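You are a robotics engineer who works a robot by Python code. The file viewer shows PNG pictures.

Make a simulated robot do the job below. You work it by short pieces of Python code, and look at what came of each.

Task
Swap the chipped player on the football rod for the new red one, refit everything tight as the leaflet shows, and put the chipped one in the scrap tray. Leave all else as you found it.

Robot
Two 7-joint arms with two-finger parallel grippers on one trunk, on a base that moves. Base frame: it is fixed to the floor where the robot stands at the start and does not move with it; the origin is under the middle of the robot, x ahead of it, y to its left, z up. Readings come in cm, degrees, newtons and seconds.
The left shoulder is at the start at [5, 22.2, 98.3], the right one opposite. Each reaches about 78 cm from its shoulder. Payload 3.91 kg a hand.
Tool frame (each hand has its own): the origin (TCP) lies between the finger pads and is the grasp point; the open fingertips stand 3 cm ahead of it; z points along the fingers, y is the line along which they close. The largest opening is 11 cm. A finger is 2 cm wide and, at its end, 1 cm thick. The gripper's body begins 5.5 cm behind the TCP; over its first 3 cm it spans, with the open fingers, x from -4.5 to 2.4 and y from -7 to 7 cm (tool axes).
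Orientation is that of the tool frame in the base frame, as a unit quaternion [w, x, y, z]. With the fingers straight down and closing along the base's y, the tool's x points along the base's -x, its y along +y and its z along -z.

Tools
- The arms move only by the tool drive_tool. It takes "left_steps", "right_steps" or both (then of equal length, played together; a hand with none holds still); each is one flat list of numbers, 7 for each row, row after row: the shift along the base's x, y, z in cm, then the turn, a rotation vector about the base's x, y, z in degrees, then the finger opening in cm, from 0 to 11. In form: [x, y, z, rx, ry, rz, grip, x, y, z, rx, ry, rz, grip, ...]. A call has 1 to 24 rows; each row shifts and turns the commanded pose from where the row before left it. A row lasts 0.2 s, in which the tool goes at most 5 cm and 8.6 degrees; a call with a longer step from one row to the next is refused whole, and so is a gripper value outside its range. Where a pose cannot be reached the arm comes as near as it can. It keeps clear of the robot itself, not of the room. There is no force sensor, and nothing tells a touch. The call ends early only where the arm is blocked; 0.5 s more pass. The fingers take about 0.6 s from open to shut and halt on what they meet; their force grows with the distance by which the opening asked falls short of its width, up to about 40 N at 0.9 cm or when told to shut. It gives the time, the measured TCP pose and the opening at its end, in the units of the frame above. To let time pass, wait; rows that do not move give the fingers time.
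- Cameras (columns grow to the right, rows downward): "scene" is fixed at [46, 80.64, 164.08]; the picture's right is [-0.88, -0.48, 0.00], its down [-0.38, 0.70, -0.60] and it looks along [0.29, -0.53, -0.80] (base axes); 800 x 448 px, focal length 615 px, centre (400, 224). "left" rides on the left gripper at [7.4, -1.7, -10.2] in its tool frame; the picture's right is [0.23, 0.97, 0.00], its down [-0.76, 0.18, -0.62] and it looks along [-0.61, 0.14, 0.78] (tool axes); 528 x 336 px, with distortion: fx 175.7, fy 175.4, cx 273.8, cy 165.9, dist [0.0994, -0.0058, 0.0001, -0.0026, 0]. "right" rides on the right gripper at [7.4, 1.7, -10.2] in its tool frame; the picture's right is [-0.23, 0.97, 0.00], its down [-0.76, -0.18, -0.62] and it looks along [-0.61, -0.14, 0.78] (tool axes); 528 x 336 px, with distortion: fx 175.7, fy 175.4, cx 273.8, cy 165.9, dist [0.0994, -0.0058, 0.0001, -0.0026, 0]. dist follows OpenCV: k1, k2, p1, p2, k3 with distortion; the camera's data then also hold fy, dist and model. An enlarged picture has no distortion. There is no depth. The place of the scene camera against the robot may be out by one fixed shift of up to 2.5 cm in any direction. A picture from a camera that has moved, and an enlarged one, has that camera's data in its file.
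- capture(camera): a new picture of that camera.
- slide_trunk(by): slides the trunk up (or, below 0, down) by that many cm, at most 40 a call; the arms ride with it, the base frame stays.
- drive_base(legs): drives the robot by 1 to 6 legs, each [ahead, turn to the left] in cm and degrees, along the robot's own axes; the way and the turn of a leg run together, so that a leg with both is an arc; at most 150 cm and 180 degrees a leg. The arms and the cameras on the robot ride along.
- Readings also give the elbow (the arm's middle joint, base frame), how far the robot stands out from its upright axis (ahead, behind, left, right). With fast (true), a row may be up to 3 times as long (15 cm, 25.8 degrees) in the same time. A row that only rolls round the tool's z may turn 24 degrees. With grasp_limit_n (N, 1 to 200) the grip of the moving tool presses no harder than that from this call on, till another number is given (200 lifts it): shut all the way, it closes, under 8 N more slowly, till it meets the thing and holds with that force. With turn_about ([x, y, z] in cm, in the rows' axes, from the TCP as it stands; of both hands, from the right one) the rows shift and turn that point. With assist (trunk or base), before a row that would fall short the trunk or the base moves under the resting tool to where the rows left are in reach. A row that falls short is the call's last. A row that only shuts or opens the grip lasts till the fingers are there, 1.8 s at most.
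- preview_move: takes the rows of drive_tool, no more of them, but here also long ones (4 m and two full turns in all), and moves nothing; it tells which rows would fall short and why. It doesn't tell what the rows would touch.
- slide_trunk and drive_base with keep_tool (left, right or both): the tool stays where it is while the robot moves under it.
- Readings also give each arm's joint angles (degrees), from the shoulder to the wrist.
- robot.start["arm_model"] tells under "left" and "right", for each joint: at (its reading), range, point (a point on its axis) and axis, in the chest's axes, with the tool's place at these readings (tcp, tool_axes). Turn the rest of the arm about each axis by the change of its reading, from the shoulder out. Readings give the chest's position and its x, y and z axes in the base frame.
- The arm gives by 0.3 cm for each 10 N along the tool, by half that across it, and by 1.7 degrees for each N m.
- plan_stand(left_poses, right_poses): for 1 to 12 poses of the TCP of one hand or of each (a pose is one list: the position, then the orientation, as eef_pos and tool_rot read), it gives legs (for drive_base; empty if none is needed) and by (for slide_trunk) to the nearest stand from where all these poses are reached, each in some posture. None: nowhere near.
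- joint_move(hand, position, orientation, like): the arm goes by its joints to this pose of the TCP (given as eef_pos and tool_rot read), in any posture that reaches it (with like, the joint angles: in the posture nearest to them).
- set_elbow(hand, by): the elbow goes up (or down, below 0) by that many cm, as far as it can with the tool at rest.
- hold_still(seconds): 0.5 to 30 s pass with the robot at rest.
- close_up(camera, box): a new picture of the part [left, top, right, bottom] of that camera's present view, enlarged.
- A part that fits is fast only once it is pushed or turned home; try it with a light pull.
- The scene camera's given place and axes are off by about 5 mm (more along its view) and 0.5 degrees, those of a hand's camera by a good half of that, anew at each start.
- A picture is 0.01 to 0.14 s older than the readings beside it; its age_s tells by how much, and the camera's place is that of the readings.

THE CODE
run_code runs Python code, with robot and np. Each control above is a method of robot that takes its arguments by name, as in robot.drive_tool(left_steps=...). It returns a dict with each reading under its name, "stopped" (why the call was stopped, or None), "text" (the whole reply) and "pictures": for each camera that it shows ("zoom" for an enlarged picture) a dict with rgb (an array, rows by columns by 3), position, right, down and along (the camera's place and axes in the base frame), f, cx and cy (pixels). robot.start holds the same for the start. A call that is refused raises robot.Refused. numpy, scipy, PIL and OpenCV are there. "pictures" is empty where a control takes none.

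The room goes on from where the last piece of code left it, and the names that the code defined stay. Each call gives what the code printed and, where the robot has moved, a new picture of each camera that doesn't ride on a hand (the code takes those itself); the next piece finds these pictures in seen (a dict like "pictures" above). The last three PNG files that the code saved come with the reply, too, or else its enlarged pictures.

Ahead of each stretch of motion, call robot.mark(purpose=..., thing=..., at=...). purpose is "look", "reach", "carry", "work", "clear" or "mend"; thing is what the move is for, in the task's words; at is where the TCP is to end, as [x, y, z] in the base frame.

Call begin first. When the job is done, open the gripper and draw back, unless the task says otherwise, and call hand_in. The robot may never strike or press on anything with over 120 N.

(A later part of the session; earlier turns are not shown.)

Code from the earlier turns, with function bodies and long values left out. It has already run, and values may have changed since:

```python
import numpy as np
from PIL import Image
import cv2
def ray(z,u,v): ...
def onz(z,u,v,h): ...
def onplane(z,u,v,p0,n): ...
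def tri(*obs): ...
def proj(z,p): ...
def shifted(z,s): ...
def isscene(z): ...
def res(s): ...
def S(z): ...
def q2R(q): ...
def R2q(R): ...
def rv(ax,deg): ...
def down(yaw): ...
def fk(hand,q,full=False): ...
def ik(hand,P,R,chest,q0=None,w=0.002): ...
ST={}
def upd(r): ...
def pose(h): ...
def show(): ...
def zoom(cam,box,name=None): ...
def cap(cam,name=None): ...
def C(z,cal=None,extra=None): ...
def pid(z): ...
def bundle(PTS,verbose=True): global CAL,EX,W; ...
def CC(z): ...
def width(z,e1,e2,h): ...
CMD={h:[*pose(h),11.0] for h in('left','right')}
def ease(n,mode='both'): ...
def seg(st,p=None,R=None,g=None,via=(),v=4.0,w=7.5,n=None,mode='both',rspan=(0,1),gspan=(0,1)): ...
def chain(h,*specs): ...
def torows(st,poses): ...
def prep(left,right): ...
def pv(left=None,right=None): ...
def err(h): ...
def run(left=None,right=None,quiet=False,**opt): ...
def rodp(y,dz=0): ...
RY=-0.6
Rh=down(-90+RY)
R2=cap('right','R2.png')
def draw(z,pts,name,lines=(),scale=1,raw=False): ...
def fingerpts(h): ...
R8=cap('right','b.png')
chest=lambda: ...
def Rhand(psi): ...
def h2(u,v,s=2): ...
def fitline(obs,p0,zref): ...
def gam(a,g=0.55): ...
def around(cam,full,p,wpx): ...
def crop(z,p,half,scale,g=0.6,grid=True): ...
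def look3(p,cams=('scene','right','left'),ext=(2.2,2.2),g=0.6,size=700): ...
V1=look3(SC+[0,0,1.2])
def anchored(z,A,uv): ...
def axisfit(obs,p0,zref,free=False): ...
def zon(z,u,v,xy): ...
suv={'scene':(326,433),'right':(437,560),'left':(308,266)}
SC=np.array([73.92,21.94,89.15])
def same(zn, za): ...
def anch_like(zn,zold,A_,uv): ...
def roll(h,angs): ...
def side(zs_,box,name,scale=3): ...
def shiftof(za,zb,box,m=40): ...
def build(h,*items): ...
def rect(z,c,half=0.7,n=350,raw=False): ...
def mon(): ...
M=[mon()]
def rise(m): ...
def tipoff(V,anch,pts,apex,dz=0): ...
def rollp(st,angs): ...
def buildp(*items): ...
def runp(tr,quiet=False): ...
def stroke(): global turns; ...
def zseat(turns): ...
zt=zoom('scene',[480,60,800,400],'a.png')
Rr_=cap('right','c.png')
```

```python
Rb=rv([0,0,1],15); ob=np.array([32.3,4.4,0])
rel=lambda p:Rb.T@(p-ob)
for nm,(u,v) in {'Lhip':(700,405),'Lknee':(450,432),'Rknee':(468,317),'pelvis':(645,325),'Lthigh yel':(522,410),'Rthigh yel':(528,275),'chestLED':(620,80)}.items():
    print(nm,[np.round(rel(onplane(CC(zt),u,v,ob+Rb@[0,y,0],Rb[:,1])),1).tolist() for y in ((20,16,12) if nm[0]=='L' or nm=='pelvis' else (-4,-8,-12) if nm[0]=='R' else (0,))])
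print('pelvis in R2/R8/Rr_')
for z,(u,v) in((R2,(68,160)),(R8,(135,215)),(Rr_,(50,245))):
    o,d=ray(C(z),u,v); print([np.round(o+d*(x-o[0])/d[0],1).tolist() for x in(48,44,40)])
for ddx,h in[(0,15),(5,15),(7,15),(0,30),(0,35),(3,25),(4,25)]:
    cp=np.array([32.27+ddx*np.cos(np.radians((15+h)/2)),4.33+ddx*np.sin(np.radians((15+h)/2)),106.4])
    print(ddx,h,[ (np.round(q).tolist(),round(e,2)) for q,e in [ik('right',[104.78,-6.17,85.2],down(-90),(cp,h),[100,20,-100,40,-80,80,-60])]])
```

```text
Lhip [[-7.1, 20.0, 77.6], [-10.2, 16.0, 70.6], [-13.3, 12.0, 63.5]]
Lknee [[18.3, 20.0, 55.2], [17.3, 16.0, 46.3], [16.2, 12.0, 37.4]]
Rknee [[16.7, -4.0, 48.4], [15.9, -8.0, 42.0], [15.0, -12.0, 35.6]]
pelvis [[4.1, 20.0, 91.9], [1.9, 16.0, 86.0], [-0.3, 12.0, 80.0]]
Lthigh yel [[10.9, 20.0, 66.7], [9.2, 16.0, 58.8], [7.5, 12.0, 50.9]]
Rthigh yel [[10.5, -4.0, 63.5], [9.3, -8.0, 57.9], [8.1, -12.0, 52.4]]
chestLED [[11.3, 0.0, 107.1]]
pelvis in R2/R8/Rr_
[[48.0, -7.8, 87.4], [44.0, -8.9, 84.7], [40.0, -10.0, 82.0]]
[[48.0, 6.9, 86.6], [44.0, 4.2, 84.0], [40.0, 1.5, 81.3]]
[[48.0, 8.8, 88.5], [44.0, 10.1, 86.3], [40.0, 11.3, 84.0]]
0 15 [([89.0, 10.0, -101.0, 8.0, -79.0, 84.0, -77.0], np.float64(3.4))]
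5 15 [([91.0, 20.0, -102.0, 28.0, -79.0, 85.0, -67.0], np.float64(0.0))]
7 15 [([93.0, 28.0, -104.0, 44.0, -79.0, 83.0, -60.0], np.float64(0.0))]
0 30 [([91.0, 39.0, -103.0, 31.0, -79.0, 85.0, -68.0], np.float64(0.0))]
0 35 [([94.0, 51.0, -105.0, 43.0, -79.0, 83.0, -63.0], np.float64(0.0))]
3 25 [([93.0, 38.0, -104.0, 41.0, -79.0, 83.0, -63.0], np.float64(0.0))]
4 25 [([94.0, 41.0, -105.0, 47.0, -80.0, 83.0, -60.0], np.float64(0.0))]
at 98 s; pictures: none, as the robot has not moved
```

```python
A1=anchored(V1['right'],SC,suv['right'])
print('torso top',zon(A1,447,661,SC+[0,-0.46,0]),'cyl top',zon(A1,445,622,SC+[0,-0.46,0]))
Lscrew=list(CMD['left'])
lt=chain('left',dict(p=[51,36,108.5],via=[[73.5,22.3,112],[62,31,111]],v=4))
rt=chain('right',dict(n=2),dict(p=[73.72,22.02,95.6],R=Rh,g=2.6,via=[[72,14,98],[73.5,21,99]],v=3))
pv(left=lt,right=rt)
for i in range(0,len(rt),2): print(lt[min(i,len(lt)-1)][0],rt[i][0])
```

```text
torso top 88.78987469839316 cyl top 89.04717828990015
15 rows; every row is in reach
[ 73.339  22.336 109.024] [71.5  9.5 94.2]
[ 67.999  26.166 110.639] [71.541  9.856 94.491]
[ 61.541  30.33  110.342] [71.795 11.732 95.754]
[ 54.906  34.09  109.318] [72.161 14.011 96.826]
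[ 51.   36.  108.5] [72.594 16.426 97.503]
[ 51.   36.  108.5] [73.077 18.917 97.643]
[ 51.   36.  108.5] [73.552 21.233 96.799]
[ 51.   36.  108.5] [73.72 22.02 95.6 ]
at 98 s; pictures: scene
```

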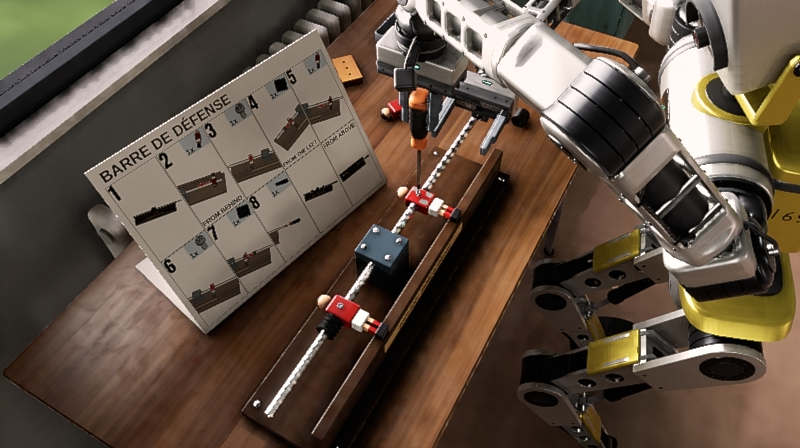

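```python
robot.mark(purpose='reach',thing='loose screw',at=[73.9,21.95,92.1])
run(left=lt,right=rt)
SL=SC+[0,0,0.41]
r21=zoom('right',[215,50,335,170]); s21=zoom('scene',[355,145,488,220])
draw(r21,[SL]+fingerpts('right'),'a.png',scale=2); draw(s21,[SL]+fingerpts('right'),'b.png',scale=2)
```

```text
left pos [51.33, 35.98, 108.52] err [ 0.33 -0.02  0.02] [ 0.105 -0.08  -0.405] grip 2.89 q [153.8, 66.2, -111.6, 125.5, -48.3, 106.3, 135.2] t 102.0
right pos [73.89, 21.84, 95.52] err [ 0.17 -0.18 -0.08] [-0.242  0.244  0.114] grip 2.63 q [137.4, -18.8, -145.5, 72.2, -12.1, 63.7, -31.6] t 102.0
at 102 s; pictures: scene, a.png, b.png
```

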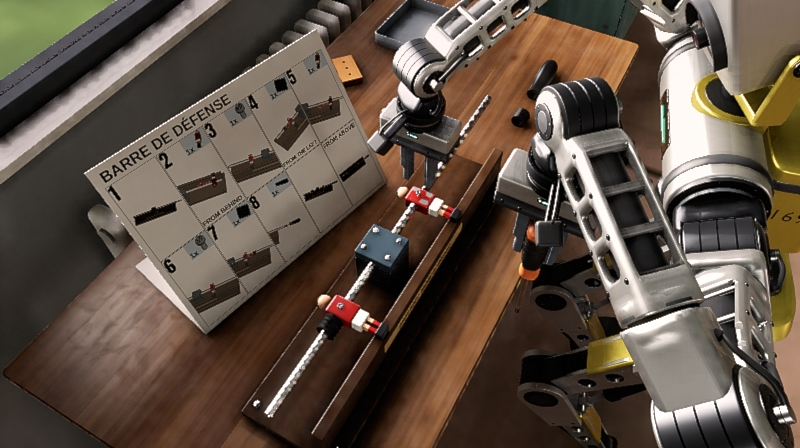

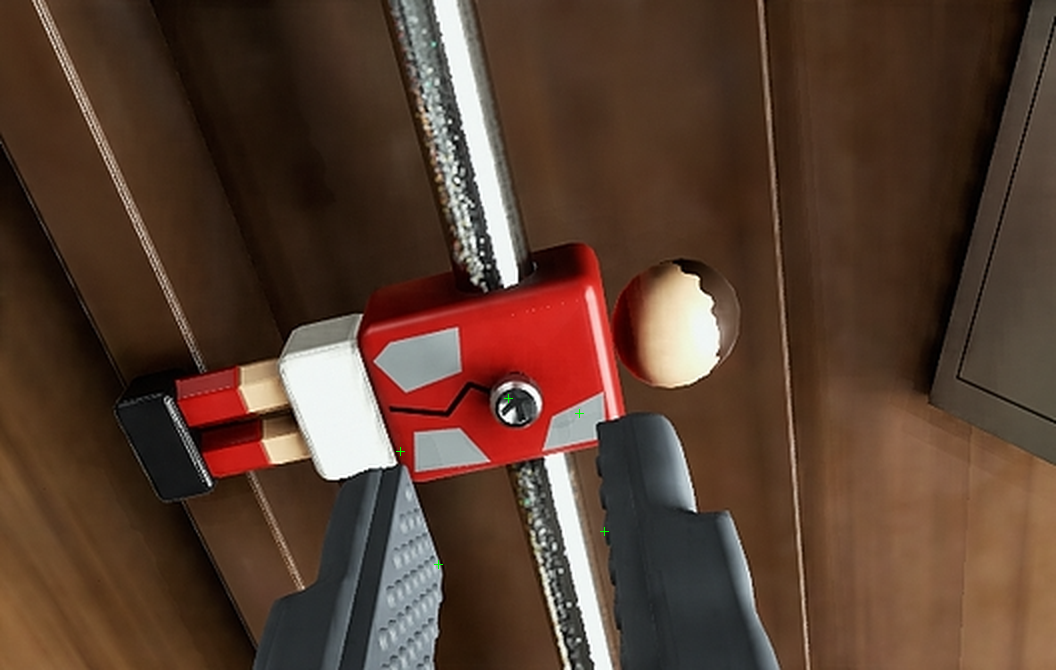

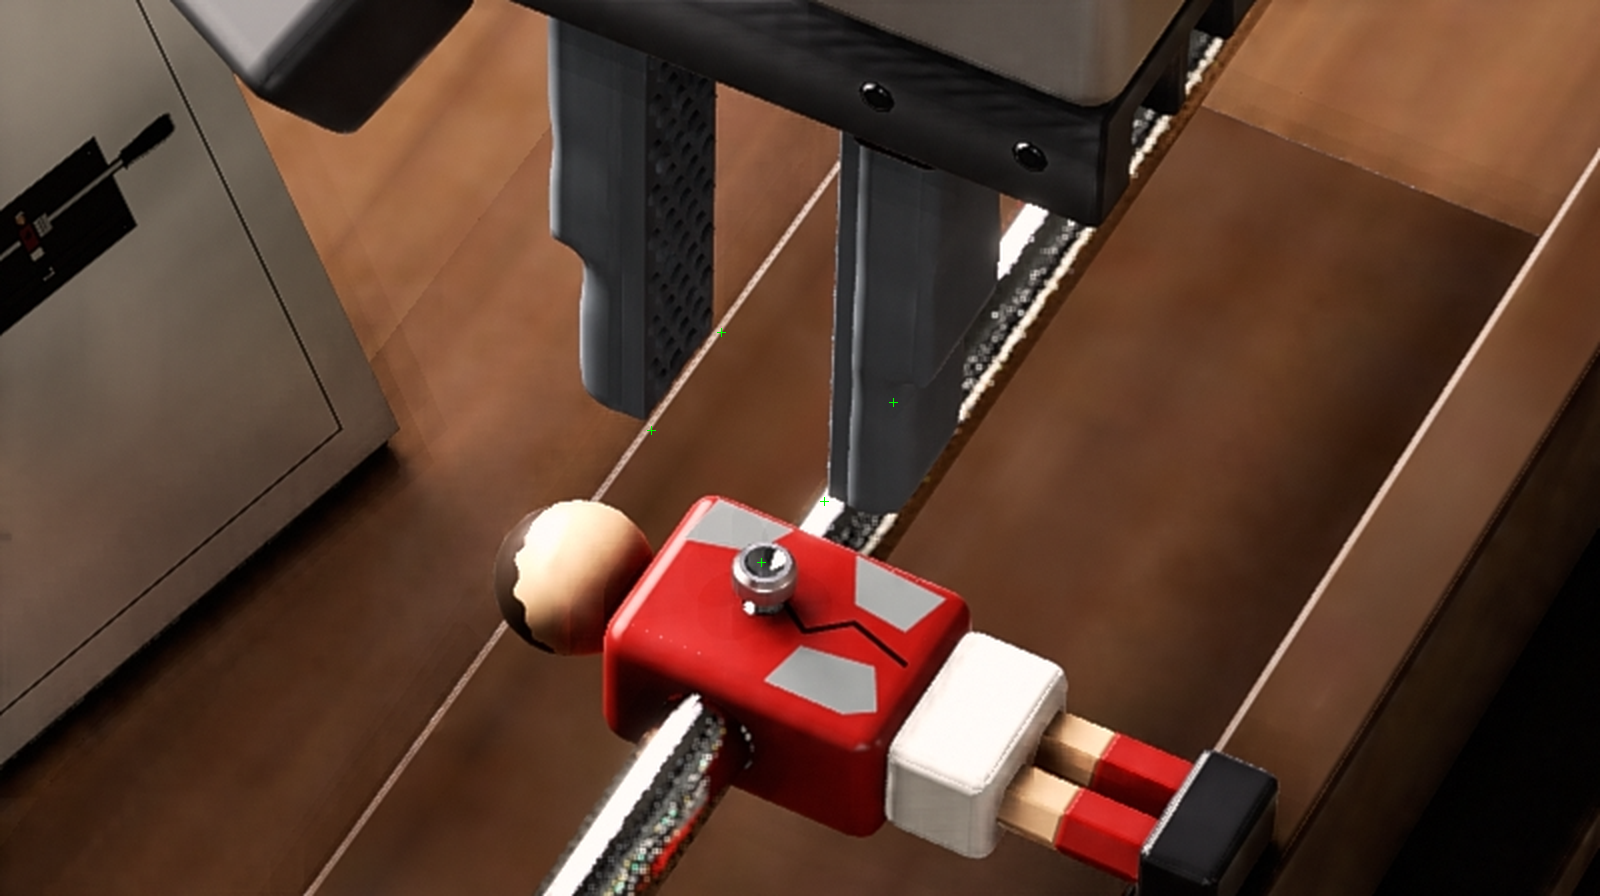

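```python
SCG=np.array([73.70,22.07,92.15])
run(right=chain('right',dict(p=SCG,g=2.0,v=1.2)))
r22=zoom('right',[235,130,335,195],'a.png'); s22=zoom('scene',[355,145,488,220],'b.png')
```

```text
right pos [73.79, 21.95, 92.04] err [ 0.09 -0.12 -0.11] [0.244 0.242 0.114] grip 2.03 q [132.1, -16.9, -142.5, 74.0, -19.6, 59.7, -27.0] t 103.3
at 103 s; pictures: scene, a.png, b.png
```

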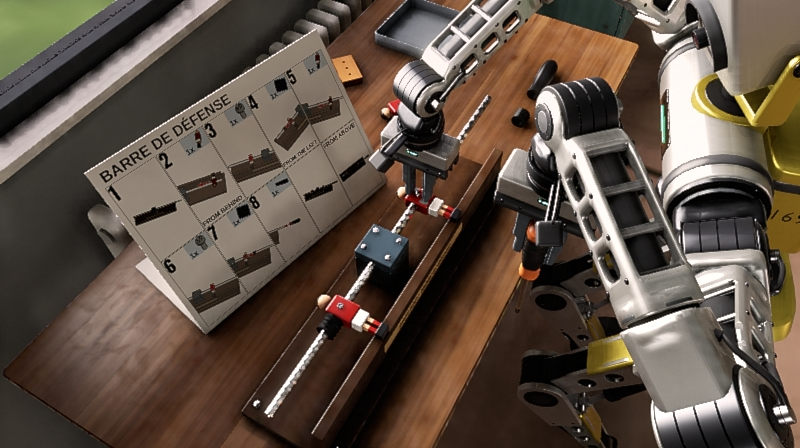

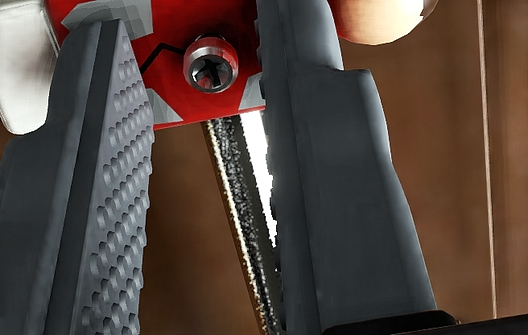

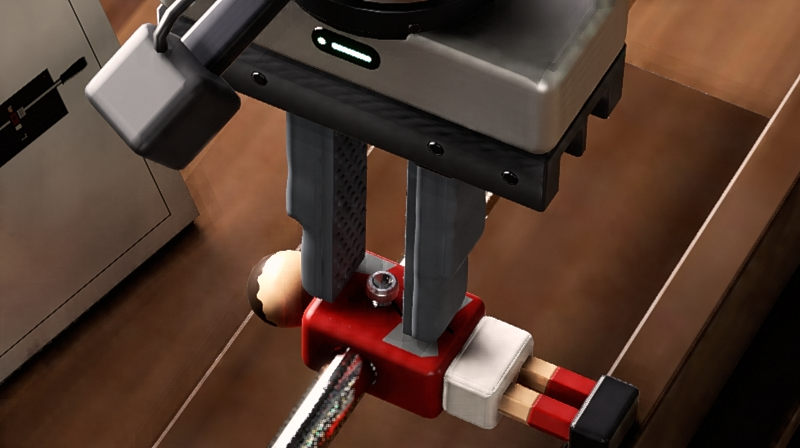

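```python
SCG=SCG+[0.14,-0.05,0]
run(right=chain('right',dict(p=SCG,g=1.5,n=2,mode='lin'),dict(g=0,n=1)),grasp_limit_n=16)
FB=[225,105,325,170]
r23=zoom('right',FB,'a.png')
robot.mark(purpose='carry',thing='screw (to the screw block)',at=[104.8,-6.2,85.2])
run(right=chain('right',dict(p=SCG+[0,0,0.4],n=2,mode='lin')))
r24=zoom('right',FB,'b.png'); s24=zoom('scene',[355,145,488,220],'c.png')
```

```text
right pos [73.87, 21.93, 92.01] err [ 0.03 -0.09 -0.14] [-0.161  0.163  0.114] grip 0.79 q [130.2, -15.0, -139.4, 73.7, -24.9, 61.1, -24.0] t 105.1
right pos [73.85, 21.98, 92.31] err [ 0.01 -0.04 -0.24] [-0.161  0.163  0.114] grip 0.79 q [128.9, -13.2, -136.6, 73.6, -28.9, 62.5, -21.7] t 106.1
at 106 s; pictures: scene, a.png, b.png, c.png
```

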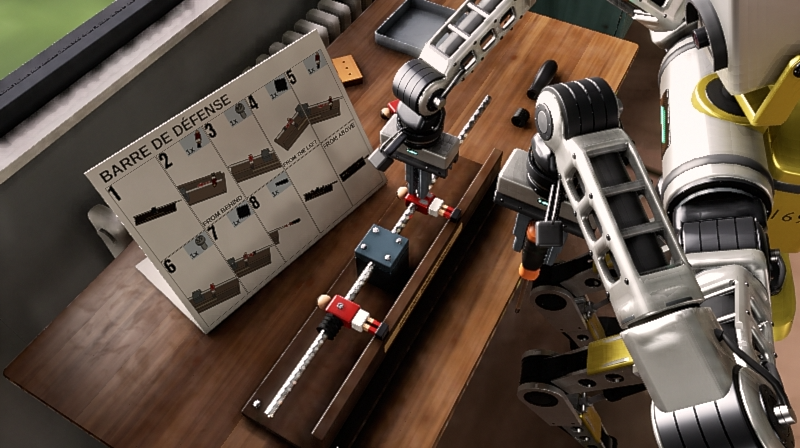

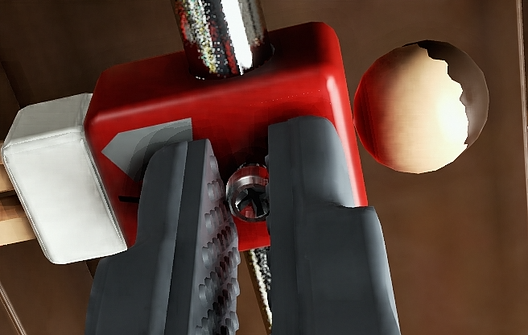

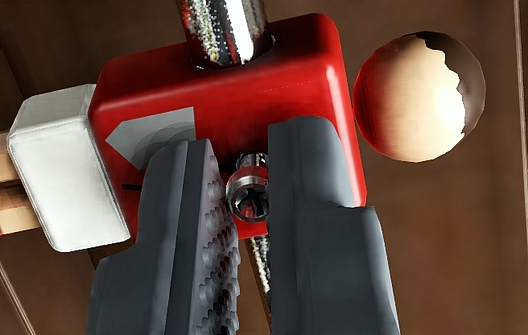

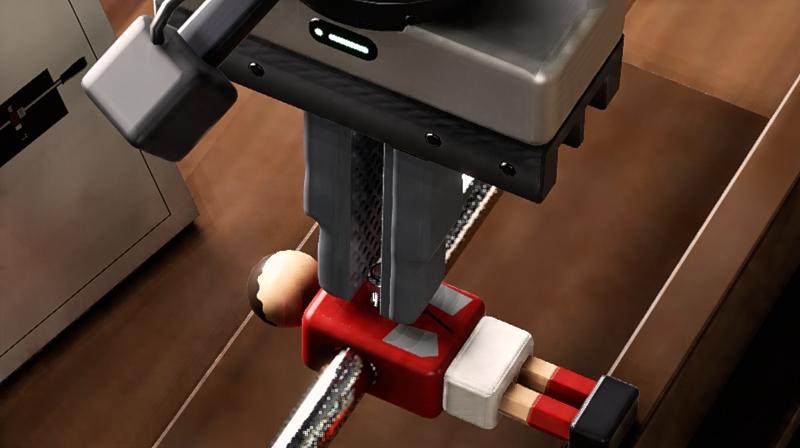

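```python
b0=np.array([32.36,4.53,0]); Lleg=3.0; dth=10
b1=b0+Lleg*np.array([np.cos(np.radians(20)),np.sin(np.radians(20)),0])
Rd=rv([0,0,1],dth)
pre=Rd.T@(np.array([101,-7.5,91.5])-b1)+b0; print(pre)
rt=chain('right',dict(p=SCG+[0,0,2.2],n=2,mode='lin'))
run(right=rt)
r25=zoom('right',FB,'a.png'); s25=zoom('scene',[355,145,488,220],'b.png')
rt=chain('right',dict(p=pre,R=Rd.T@down(-90),via=[[74,10,97],[76,-10,96]],v=4))
pv(right=rt)
for p in rt: print(p[0])
```

```text
[ 94.914 -19.757  91.5  ]
right pos [74.0, 21.81, 94.25] err [ 0.16 -0.21 -0.1 ] [0.001 0.162 0.114] grip 0.79 q [129.1, -10.9, -133.0, 73.0, -32.0, 66.0, -20.2] t 107.0
15 rows; every row is in reach
[73.865 20.689 94.622]
[73.98  17.777 95.094]
[74.271 14.062 95.498]
[74.753 10.352 95.725]
[75.457  6.671 95.8  ]
[76.411  3.047 95.74 ]
[77.641 -0.488 95.555]
[79.167 -3.898 95.254]
[81.002 -7.139 94.846]
[ 83.15  -10.168  94.34 ]
[ 85.596 -12.944  93.749]
[ 88.316 -15.435  93.088]
[ 91.274 -17.622  92.372]
[ 93.742 -19.128  91.779]
[ 94.914 -19.757  91.5  ]
at 107 s; pictures: scene, a.png, b.png
```

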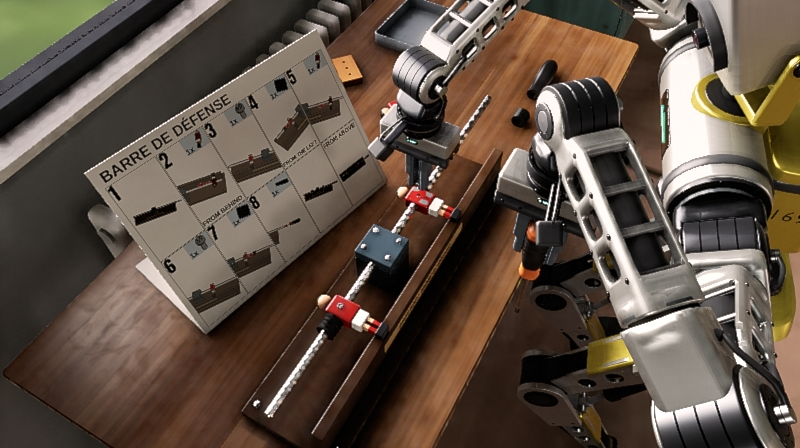

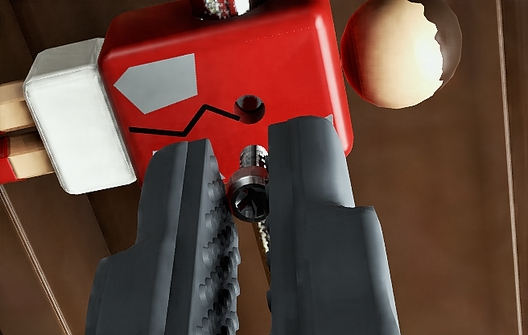

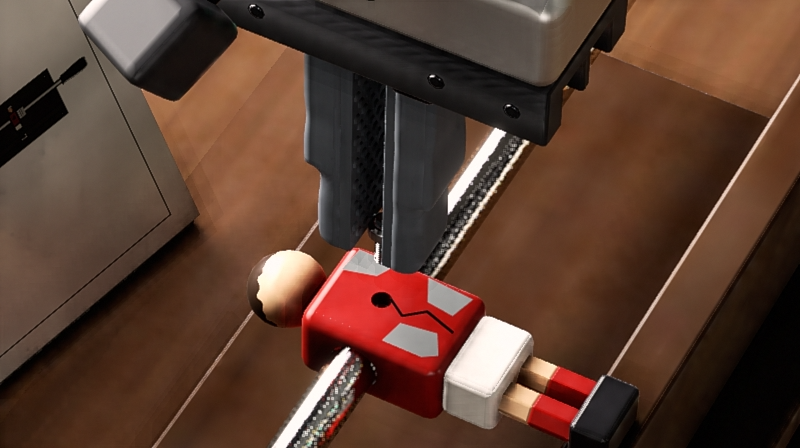

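```python
run(right=rt)
def afterbase(r,old):
    # commanded poses ride with the chest
    cp0,h0=old; cp1=np.array(ST['chest position']); ax=np.array(ST['chest axes']); h1=np.degrees(np.arctan2(ax[0][1],ax[0][0]))
    Rz=rv([0,0,1],h1-h0)
    for h in CMD: CMD[h]=[Rz@(CMD[h][0]-cp0)+cp1,Rz@CMD[h][1],CMD[h][2]]
def chestnow():
    ax=np.array(ST['chest axes']); return np.array(ST['chest position']),np.degrees(np.arctan2(ax[0][1],ax[0][0]))
old=chestnow()
r=upd(robot.drive_base(legs=[[Lleg,dth]])); afterbase(r,old); show()
for h in CMD: print(h,CMD[h][0],*err(h))
R26=cap('right','a.png')
```

```text
right pos [95.08, -19.87, 91.34] err [ 0.166 -0.113 -0.16 ] [0.19  0.309 0.096] grip 0.79 q [110.6, 46.1, -121.2, 60.5, -69.5, 83.8, -55.7] t 110.4
left [48.21, 39.77, 108.59] [-0.002, 0.645, 0.764, 0.002] grip 2.89 q [153.8, 66.2, -111.6, 125.6, -48.3, 106.3, 135.3] elb [24.98, 54.45, 118.22]
right [101.02, -7.87, 91.4] [-0.001, 0.708, 0.707, -0.002] grip 0.79 q [110.6, 46.1, -121.2, 60.5, -69.6, 83.7, -55.7] elb [76.32, -22.34, 112.85]
t 111.8 base [34.83, 5.21, 25.0] chest [34.97, 5.28, 106.26]
left [ 47.99   39.828 108.38 ] [ 0.22  -0.058  0.21 ] [ 0.027 -0.023 -0.198]
right [100.798  -7.592  91.38 ] [ 0.222 -0.278  0.02 ] [-0.081  0.243  0.066]
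at 112 s; pictures: scene, a.png
```

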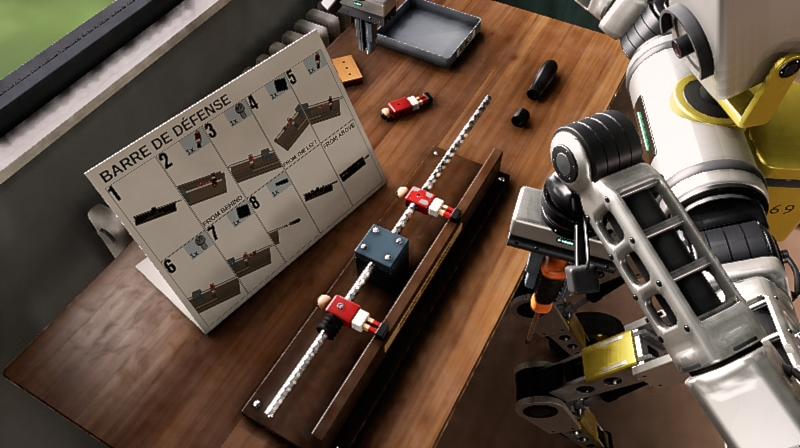

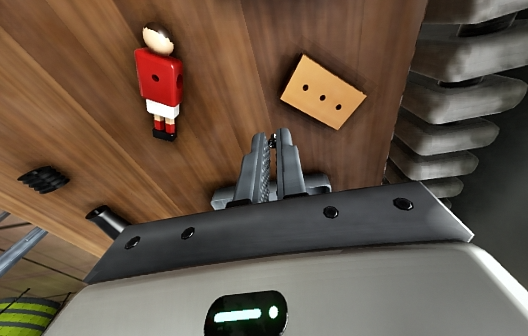

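```python
r26=zoom('right',[255,60,375,150]); draw(r26,[W['bh1'],W['bh2'],W['bh3']],'a.png',scale=2)
rt=chain('right',dict(p=[104.6,-5.98,87.5],R=Rh,via=[[104.4,-6.1,91]],v=2))
run(right=rt)
r27=zoom('right',FB,'b.png'); s27=zoom('scene',[290,20,423,95],'c.png')
```

```text
right pos [104.83, -6.25, 87.67] err [ 0.23 -0.27  0.17] [-0.16   0.487 -0.048] grip 0.79 q [100.1, 35.7, -118.7, 39.7, -66.8, 82.7, -64.3] t 113.2
at 113 s; pictures: scene, a.png, b.png, c.png
```

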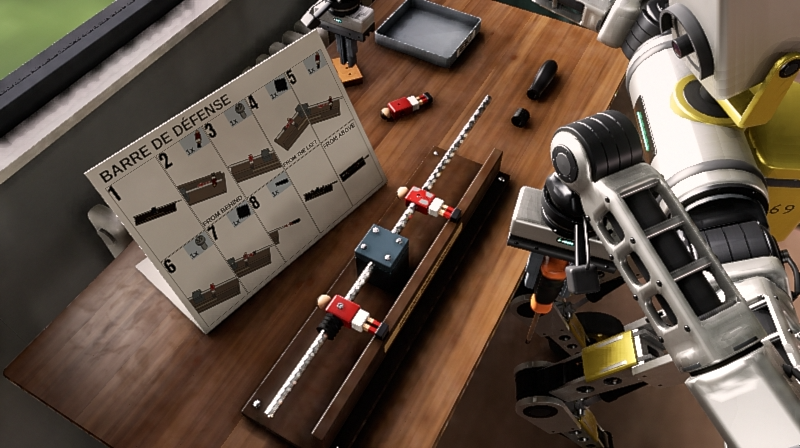

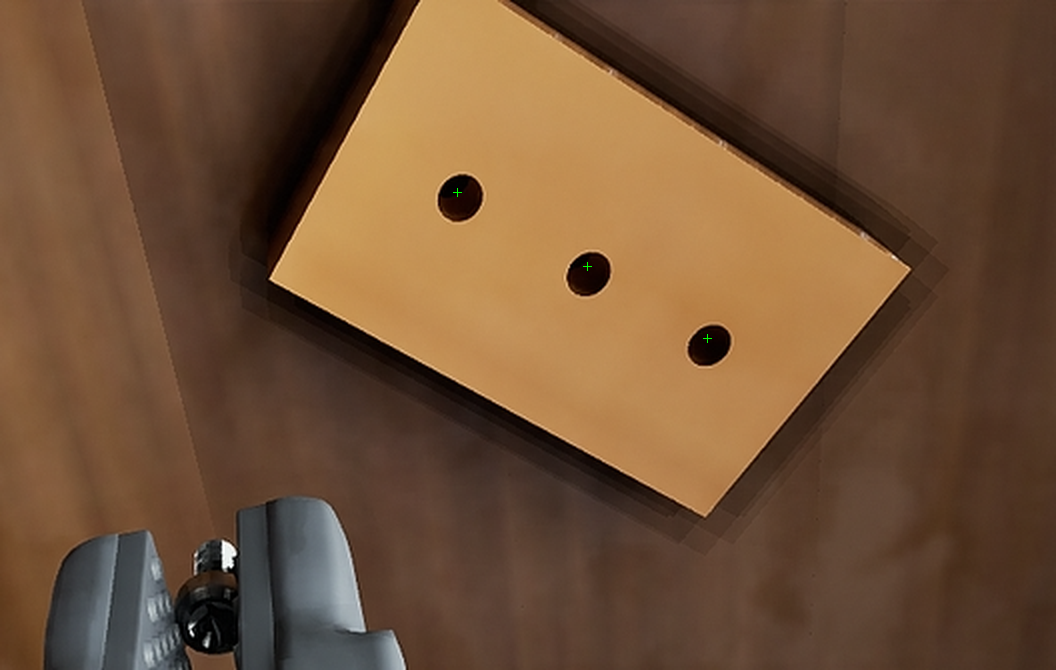

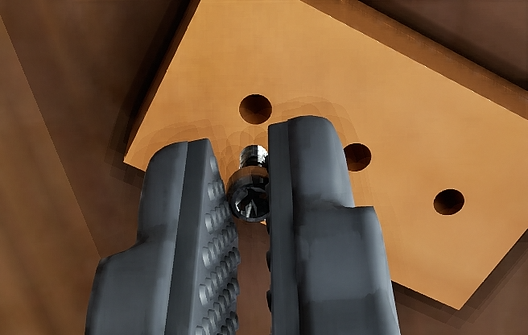

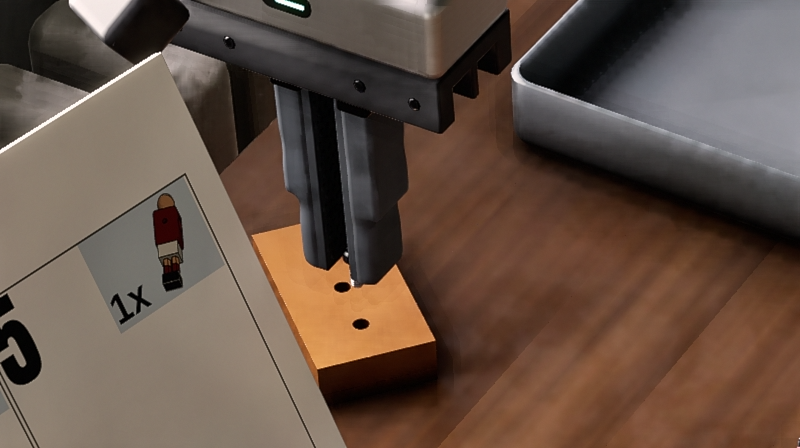

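```python
TC={}
for h in('left','right'):
    p,R=pose(h); z=cap(h); TC[h]=dict(position=R.T@(z['position']-p),right=R.T@z['right'],down=R.T@z['down'],along=R.T@z['along']); print(TC[h])
def TZ(z):
    z2=dict(z); z2.update(TC[z['cam']]); return C(z2)
def blob(z,u,v,r=25,thr=None):
    im=z['rgb'].astype(float); g=im[...,0]; y0,x0=int(v-r),int(u-r); sub=g[y0:y0+2*r,x0:x0+2*r]
    bg=np.median(np.r_[sub[0],sub[-1],sub[:,0],sub[:,-1]]); m=(sub<(thr or bg*0.72)).astype(np.uint8)
    n,lab,st,ce=cv2.connectedComponentsWithStats(m); k=lab[r,r] if lab[r,r] else 1+np.argmax(st[1:,4])
    cs,_=cv2.findContours((lab==k).astype(np.uint8),cv2.RETR_EXTERNAL,cv2.CHAIN_APPROX_NONE); e=cv2.fitEllipse(cv2.convexHull(cs[0]))
    return np.array([e[0][0]+x0,e[0][1]+y0]),e[1]
hb=[blob(r27,u,v,22) for u,v in[(255,109),(449,202)]]; print(hb, blob(r25,249,108,22))
print('ref',onz(TZ(r25),249.3,108.3,5.43))
for hh in(5.5,5.6,5.7,5.8):
    a_=onz(TZ(r27),*hb[0][0],hh); b_=onz(TZ(r27),*hb[1][0],hh); print(hh,a_,np.linalg.norm(a_-b_))
print('screw top',onz(TZ(r25),249.5,204,2.45),onz(TZ(r27),249.5,204,2.45),'tip',onz(TZ(r27),254,156,3.8))
```

```text
{'position': array([  7.369,  -1.886, -10.33 ]), 'right': array([ 0.228,  0.974, -0.   ]), 'down': array([-0.761,  0.178, -0.623]), 'along': array([-0.607,  0.142,  0.782])}
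{'position': array([  7.462,   1.758, -10.387]), 'right': array([-0.225,  0.974,  0.001]), 'down': array([-0.764, -0.176, -0.621]), 'along': array([-0.605, -0.141,  0.784])}
[(array([255.138, 108.841]), (30.0479679107666, 32.4300422668457)), (array([448.41 , 201.605]), (25.4769229888916, 31.380111694335938))] (array([246.244, 110.081]), (28.871566772460938, 38.649967193603516))
ref [0.236 0.057 5.43 ]
5.5 [0.169 0.152 5.5  ] 4.371622650201733
5.6 [0.122 0.141 5.6  ] 4.399299192323282
5.7 [0.075 0.13  5.7  ] 4.426975734444829
5.8 [0.029 0.119 5.8  ] 4.454652276566377
screw top [-0.017  0.024  2.45 ] [-0.017  0.024  2.45 ] tip [0.106 0.122 3.8  ]
at 113 s; pictures: none, as the robot has not moved
```

```python
TC['right']['position']=np.array([7.4,1.7,-10.2]); TC['left']['position']=np.array([7.4,-1.7,-10.2])
run(right=chain('right',dict(p=CMD['right'][0]+[0.02,0,-1.55],n=3)))
r28=zoom('right',FB); s28=zoom('scene',[290,20,423,95])
def big(z,box,sc,name,g=0.7): Image.fromarray(gam(z['rgb'],g)).crop(box).resize(((box[2]-box[0])*sc,(box[3]-box[1])*sc),Image.BICUBIC).save(name)
big(r28,(190,90,330,240),5,'a.png'); big(s28,(290,250,430,370),5,'b.png')
print(blob(r28,459,244,22))
```

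```text
right pos [104.59, -6.16, 86.11] err [-0.03 -0.18  0.16] [-0.16   0.487 -0.048] grip 0.79 q [98.3, 35.7, -118.6, 39.7, -67.0, 81.0, -64.2] t 114.0
(array([462.714, 246.207]), (26.496667861938477, 33.50769805908203))
at 114 s; pictures: scene, a.png, b.png
```

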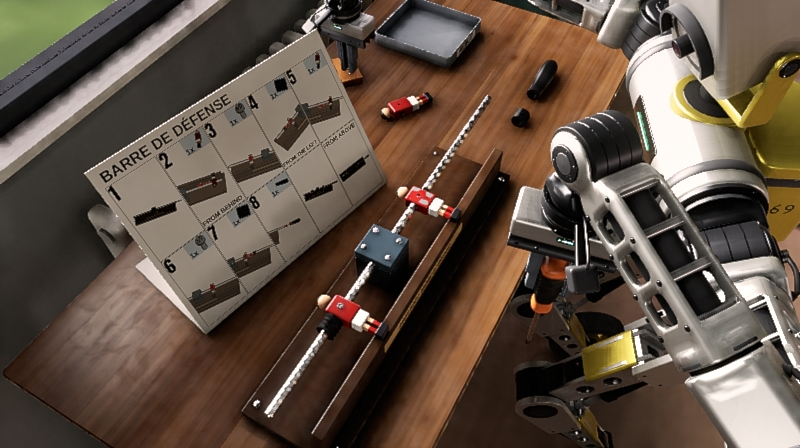

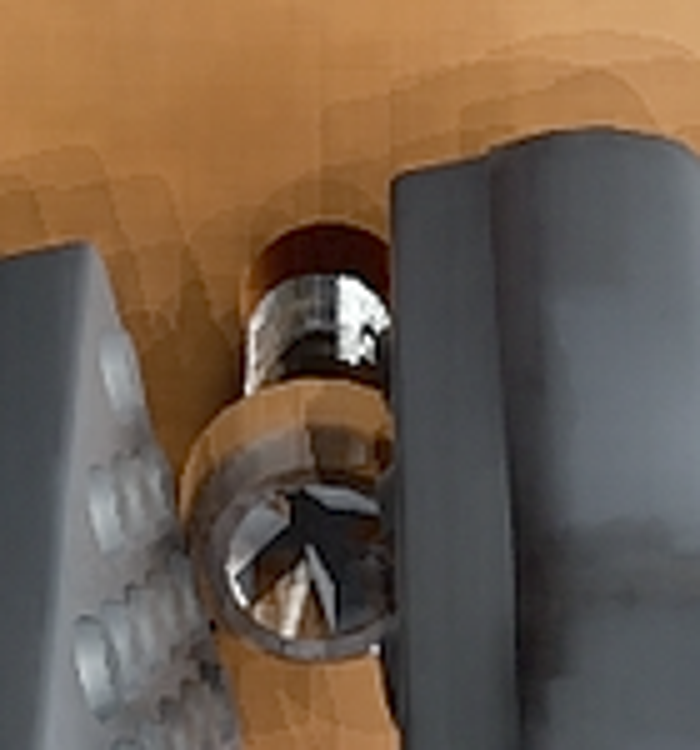

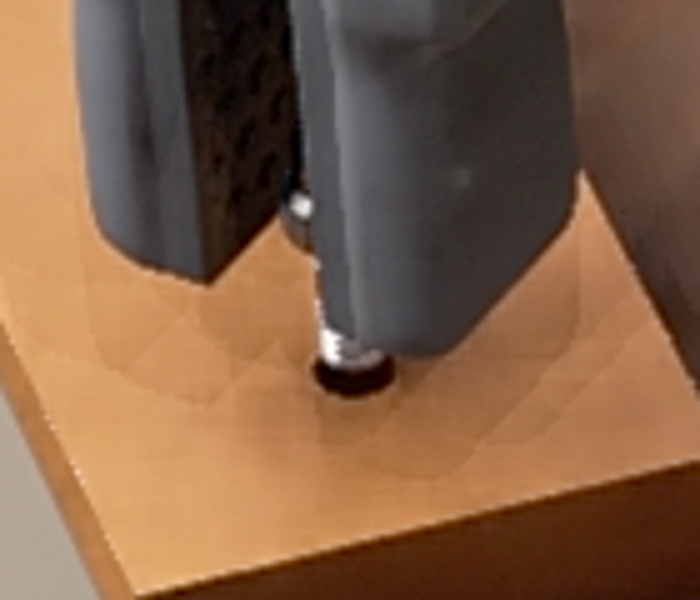

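```python
run(right=chain('right',dict(p=CMD['right'][0]+[0,0.04,-0.65],n=3,mode='lin')))
r29=zoom('right',FB); s29=zoom('scene',[290,20,423,95])
big(r29,(190,90,330,240),5,'a.png'); big(s29,(290,250,430,370),5,'b.png')
```

```text
right pos [104.79, -6.11, 85.47] err [ 0.17 -0.17  0.17] [-0.16   0.487 -0.048] grip 0.79 q [97.6, 35.6, -118.5, 39.6, -67.0, 80.4, -64.2] t 114.8
at 115 s; pictures: scene, a.png, b.png
```

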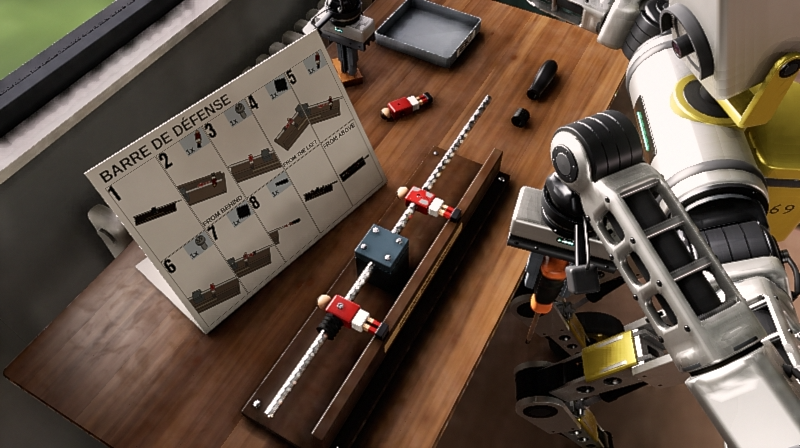

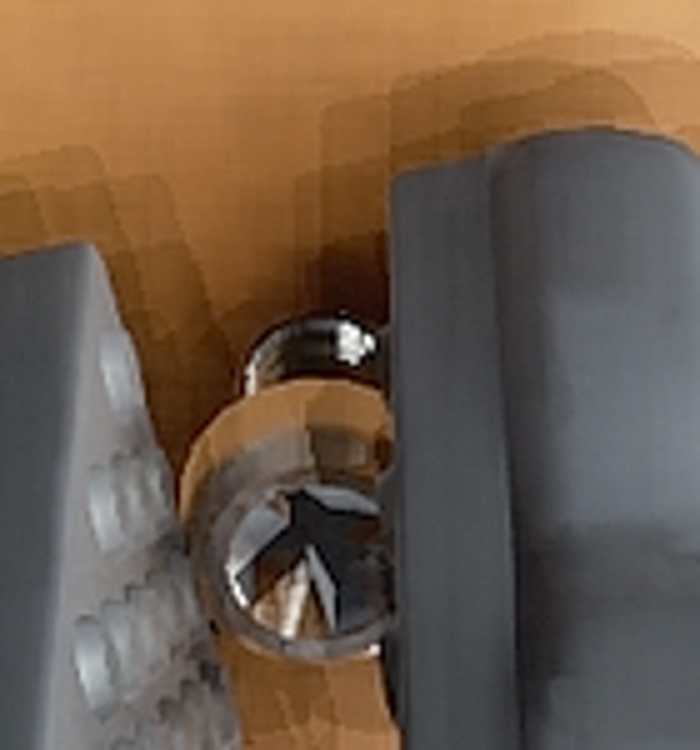

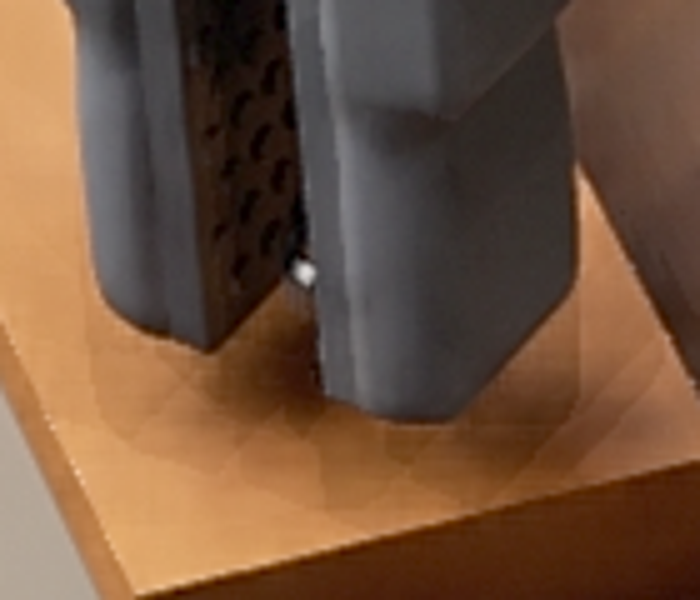

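```python
run(right=chain('right',dict(p=CMD['right'][0]+[0,0,-0.25],n=2,mode='lin')))
r30=zoom('right',FB); big(r30,(190,90,330,240),5,'a.png')
BLK=list(CMD['right'])
robot.mark(purpose='clear',thing='screw (parked in the block)',at=(BLK[0]+[0,0,4]).tolist())
CMD['right'][2]=0.7
run(right=chain('right',dict(g=2.2,n=2,mode='lin')))
r31=zoom('right',FB); s31=zoom('scene',[290,20,423,95])
big(r31,(190,90,330,240),5,'b.png'); big(s31,(290,250,430,370),5,'c.png')
```

```text
right pos [104.8, -6.19, 85.02] err [ 0.18 -0.25 -0.03] [-0.16   0.487 -0.048] grip 0.79 q [97.2, 35.5, -118.5, 39.4, -67.0, 80.0, -64.3] t 115.4
right pos [104.8, -6.18, 85.02] err [ 0.18 -0.24 -0.03] [-0.16   0.487 -0.048] grip 2.21 q [97.2, 35.5, -118.5, 39.4, -67.0, 80.0, -64.3] t 116.4
at 116 s; pictures: scene, a.png, b.png, c.png
```

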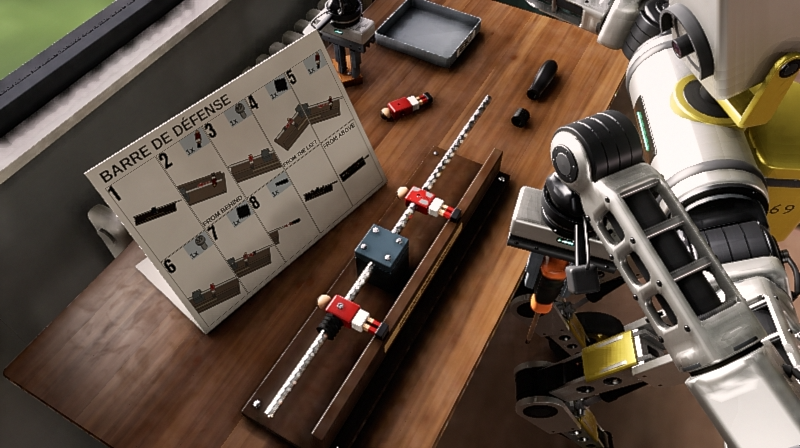

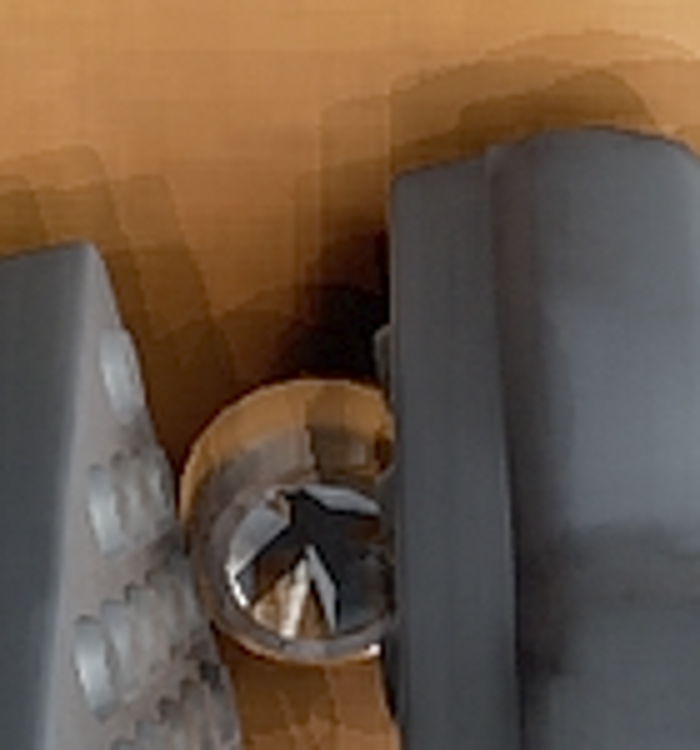

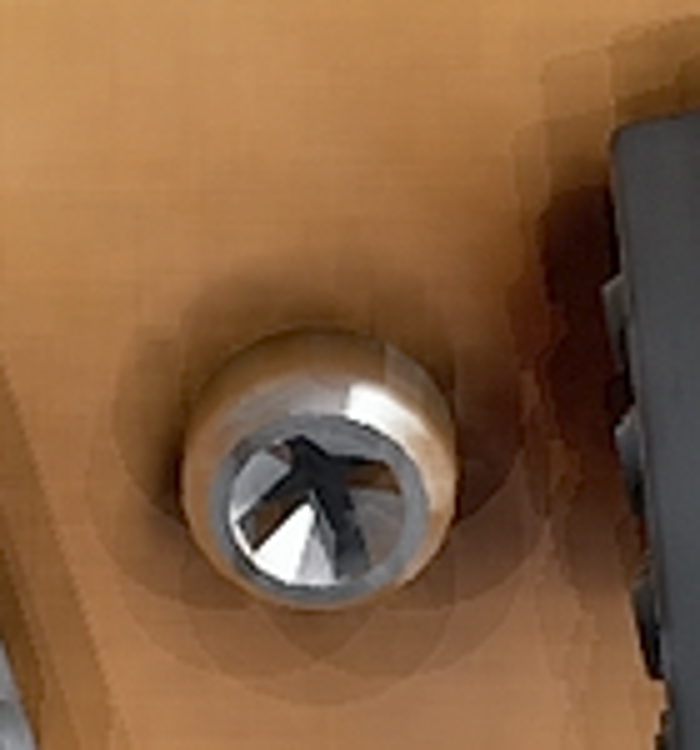

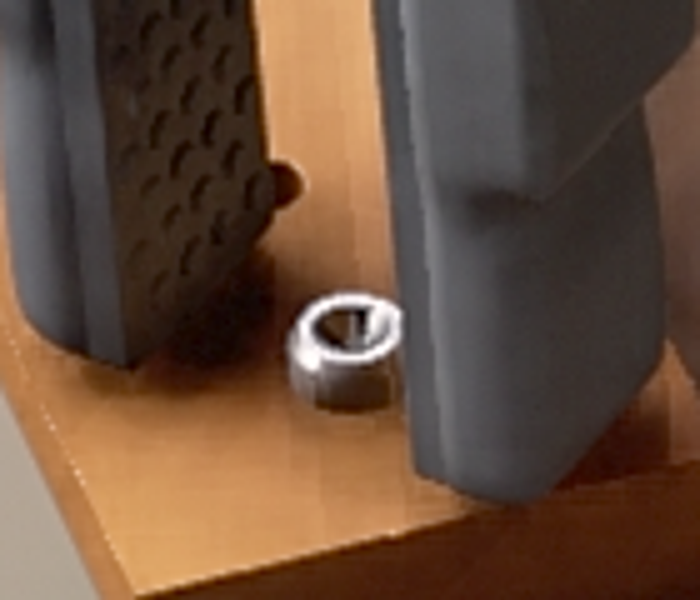

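```python
Rp=down(-180+RY)
PG=np.array([71.75,22.1,89.9])
robot.mark(purpose='reach',thing='chipped player',at=PG.tolist())
rt=chain('right',dict(p=BLK[0]+[0,0,2],n=2,mode='in'),dict(p=PG+[0,0,5.5],R=Rp,g=5.6,via=[[103,-7,96],[74,-12,99],[71.5,12,99]],v=4.5,mode='out'))
for p in rt: print(p[0], p[0]+p[1]@[7.4,1.7,-10.2])
pv(right=rt)
```

```text
[104.62  -5.94  86.05] [106.397   1.442  96.25 ]
[104.62  -5.94  87.05] [106.397   1.442  97.25 ]
[102.142  -6.536  90.613] [104.856   0.555 100.813]
[98.312 -6.801 92.89 ] [101.918  -0.119 103.09 ]
[94.157 -6.551 94.52 ] [ 98.594  -0.39  104.72 ]
[89.943 -5.711 95.752] [ 95.137  -0.173 105.952]
[85.839 -4.204 96.68 ] [ 91.704   0.618 106.88 ]
[82.022 -1.975 97.333] [ 88.46    2.051 107.533]
[78.682  0.967 97.721] [ 85.585   4.129 107.921]
[75.974  4.518 97.846] [ 83.227   6.764 108.046]
[73.968  8.509 97.717] [ 81.45    9.801 107.917]
[72.642 12.762 97.337] [ 80.228  13.078 107.537]
[71.928 17.126 96.677] [ 79.491  16.461 106.877]
[71.74  20.553 95.888] [ 79.197  19.124 106.088]
[71.75 22.1  95.4 ] [ 79.132  20.323 105.6  ]
15 rows; every row is in reach
at 116 s; pictures: scene
```

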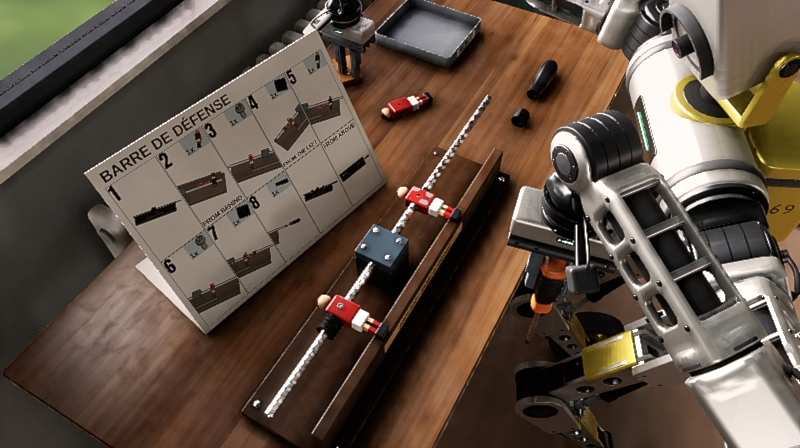

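```python
run(right=rt,grasp_limit_n=200); show()
r32=zoom('right',[170,30,380,190]); s32=zoom('scene',[355,145,488,220])
HOLE=np.array([73.92,21.94,88.79])
draw(r32,[HOLE]+fingerpts('right'),'a.png',scale=2); draw(s32,[HOLE]+fingerpts('right'),'b.png',scale=2)
```

```text
right pos [71.82, 21.84, 95.32] err [ 0.07 -0.26 -0.08] [0.002 0.344 0.027] grip 5.61 q [126.2, 10.2, -117.6, 95.4, -53.9, 70.3, 95.3] t 119.9
left [48.22, 39.76, 108.6] [-0.002, 0.645, 0.764, 0.002] grip 2.89 q [153.8, 66.2, -111.6, 125.5, -48.2, 106.4, 135.3] elb [24.98, 54.45, 118.22]
right [71.82, 21.84, 95.32] [0.0, 1.0, -0.005, -0.003] grip 5.61 q [126.2, 10.2, -117.6, 95.4, -53.9, 70.3, 95.3] elb [72.72, -5.82, 123.1]
t 119.9 base [34.85, 5.21, 25.0] chest [34.99, 5.27, 106.21]
at 120 s; pictures: scene, a.png, b.png
```

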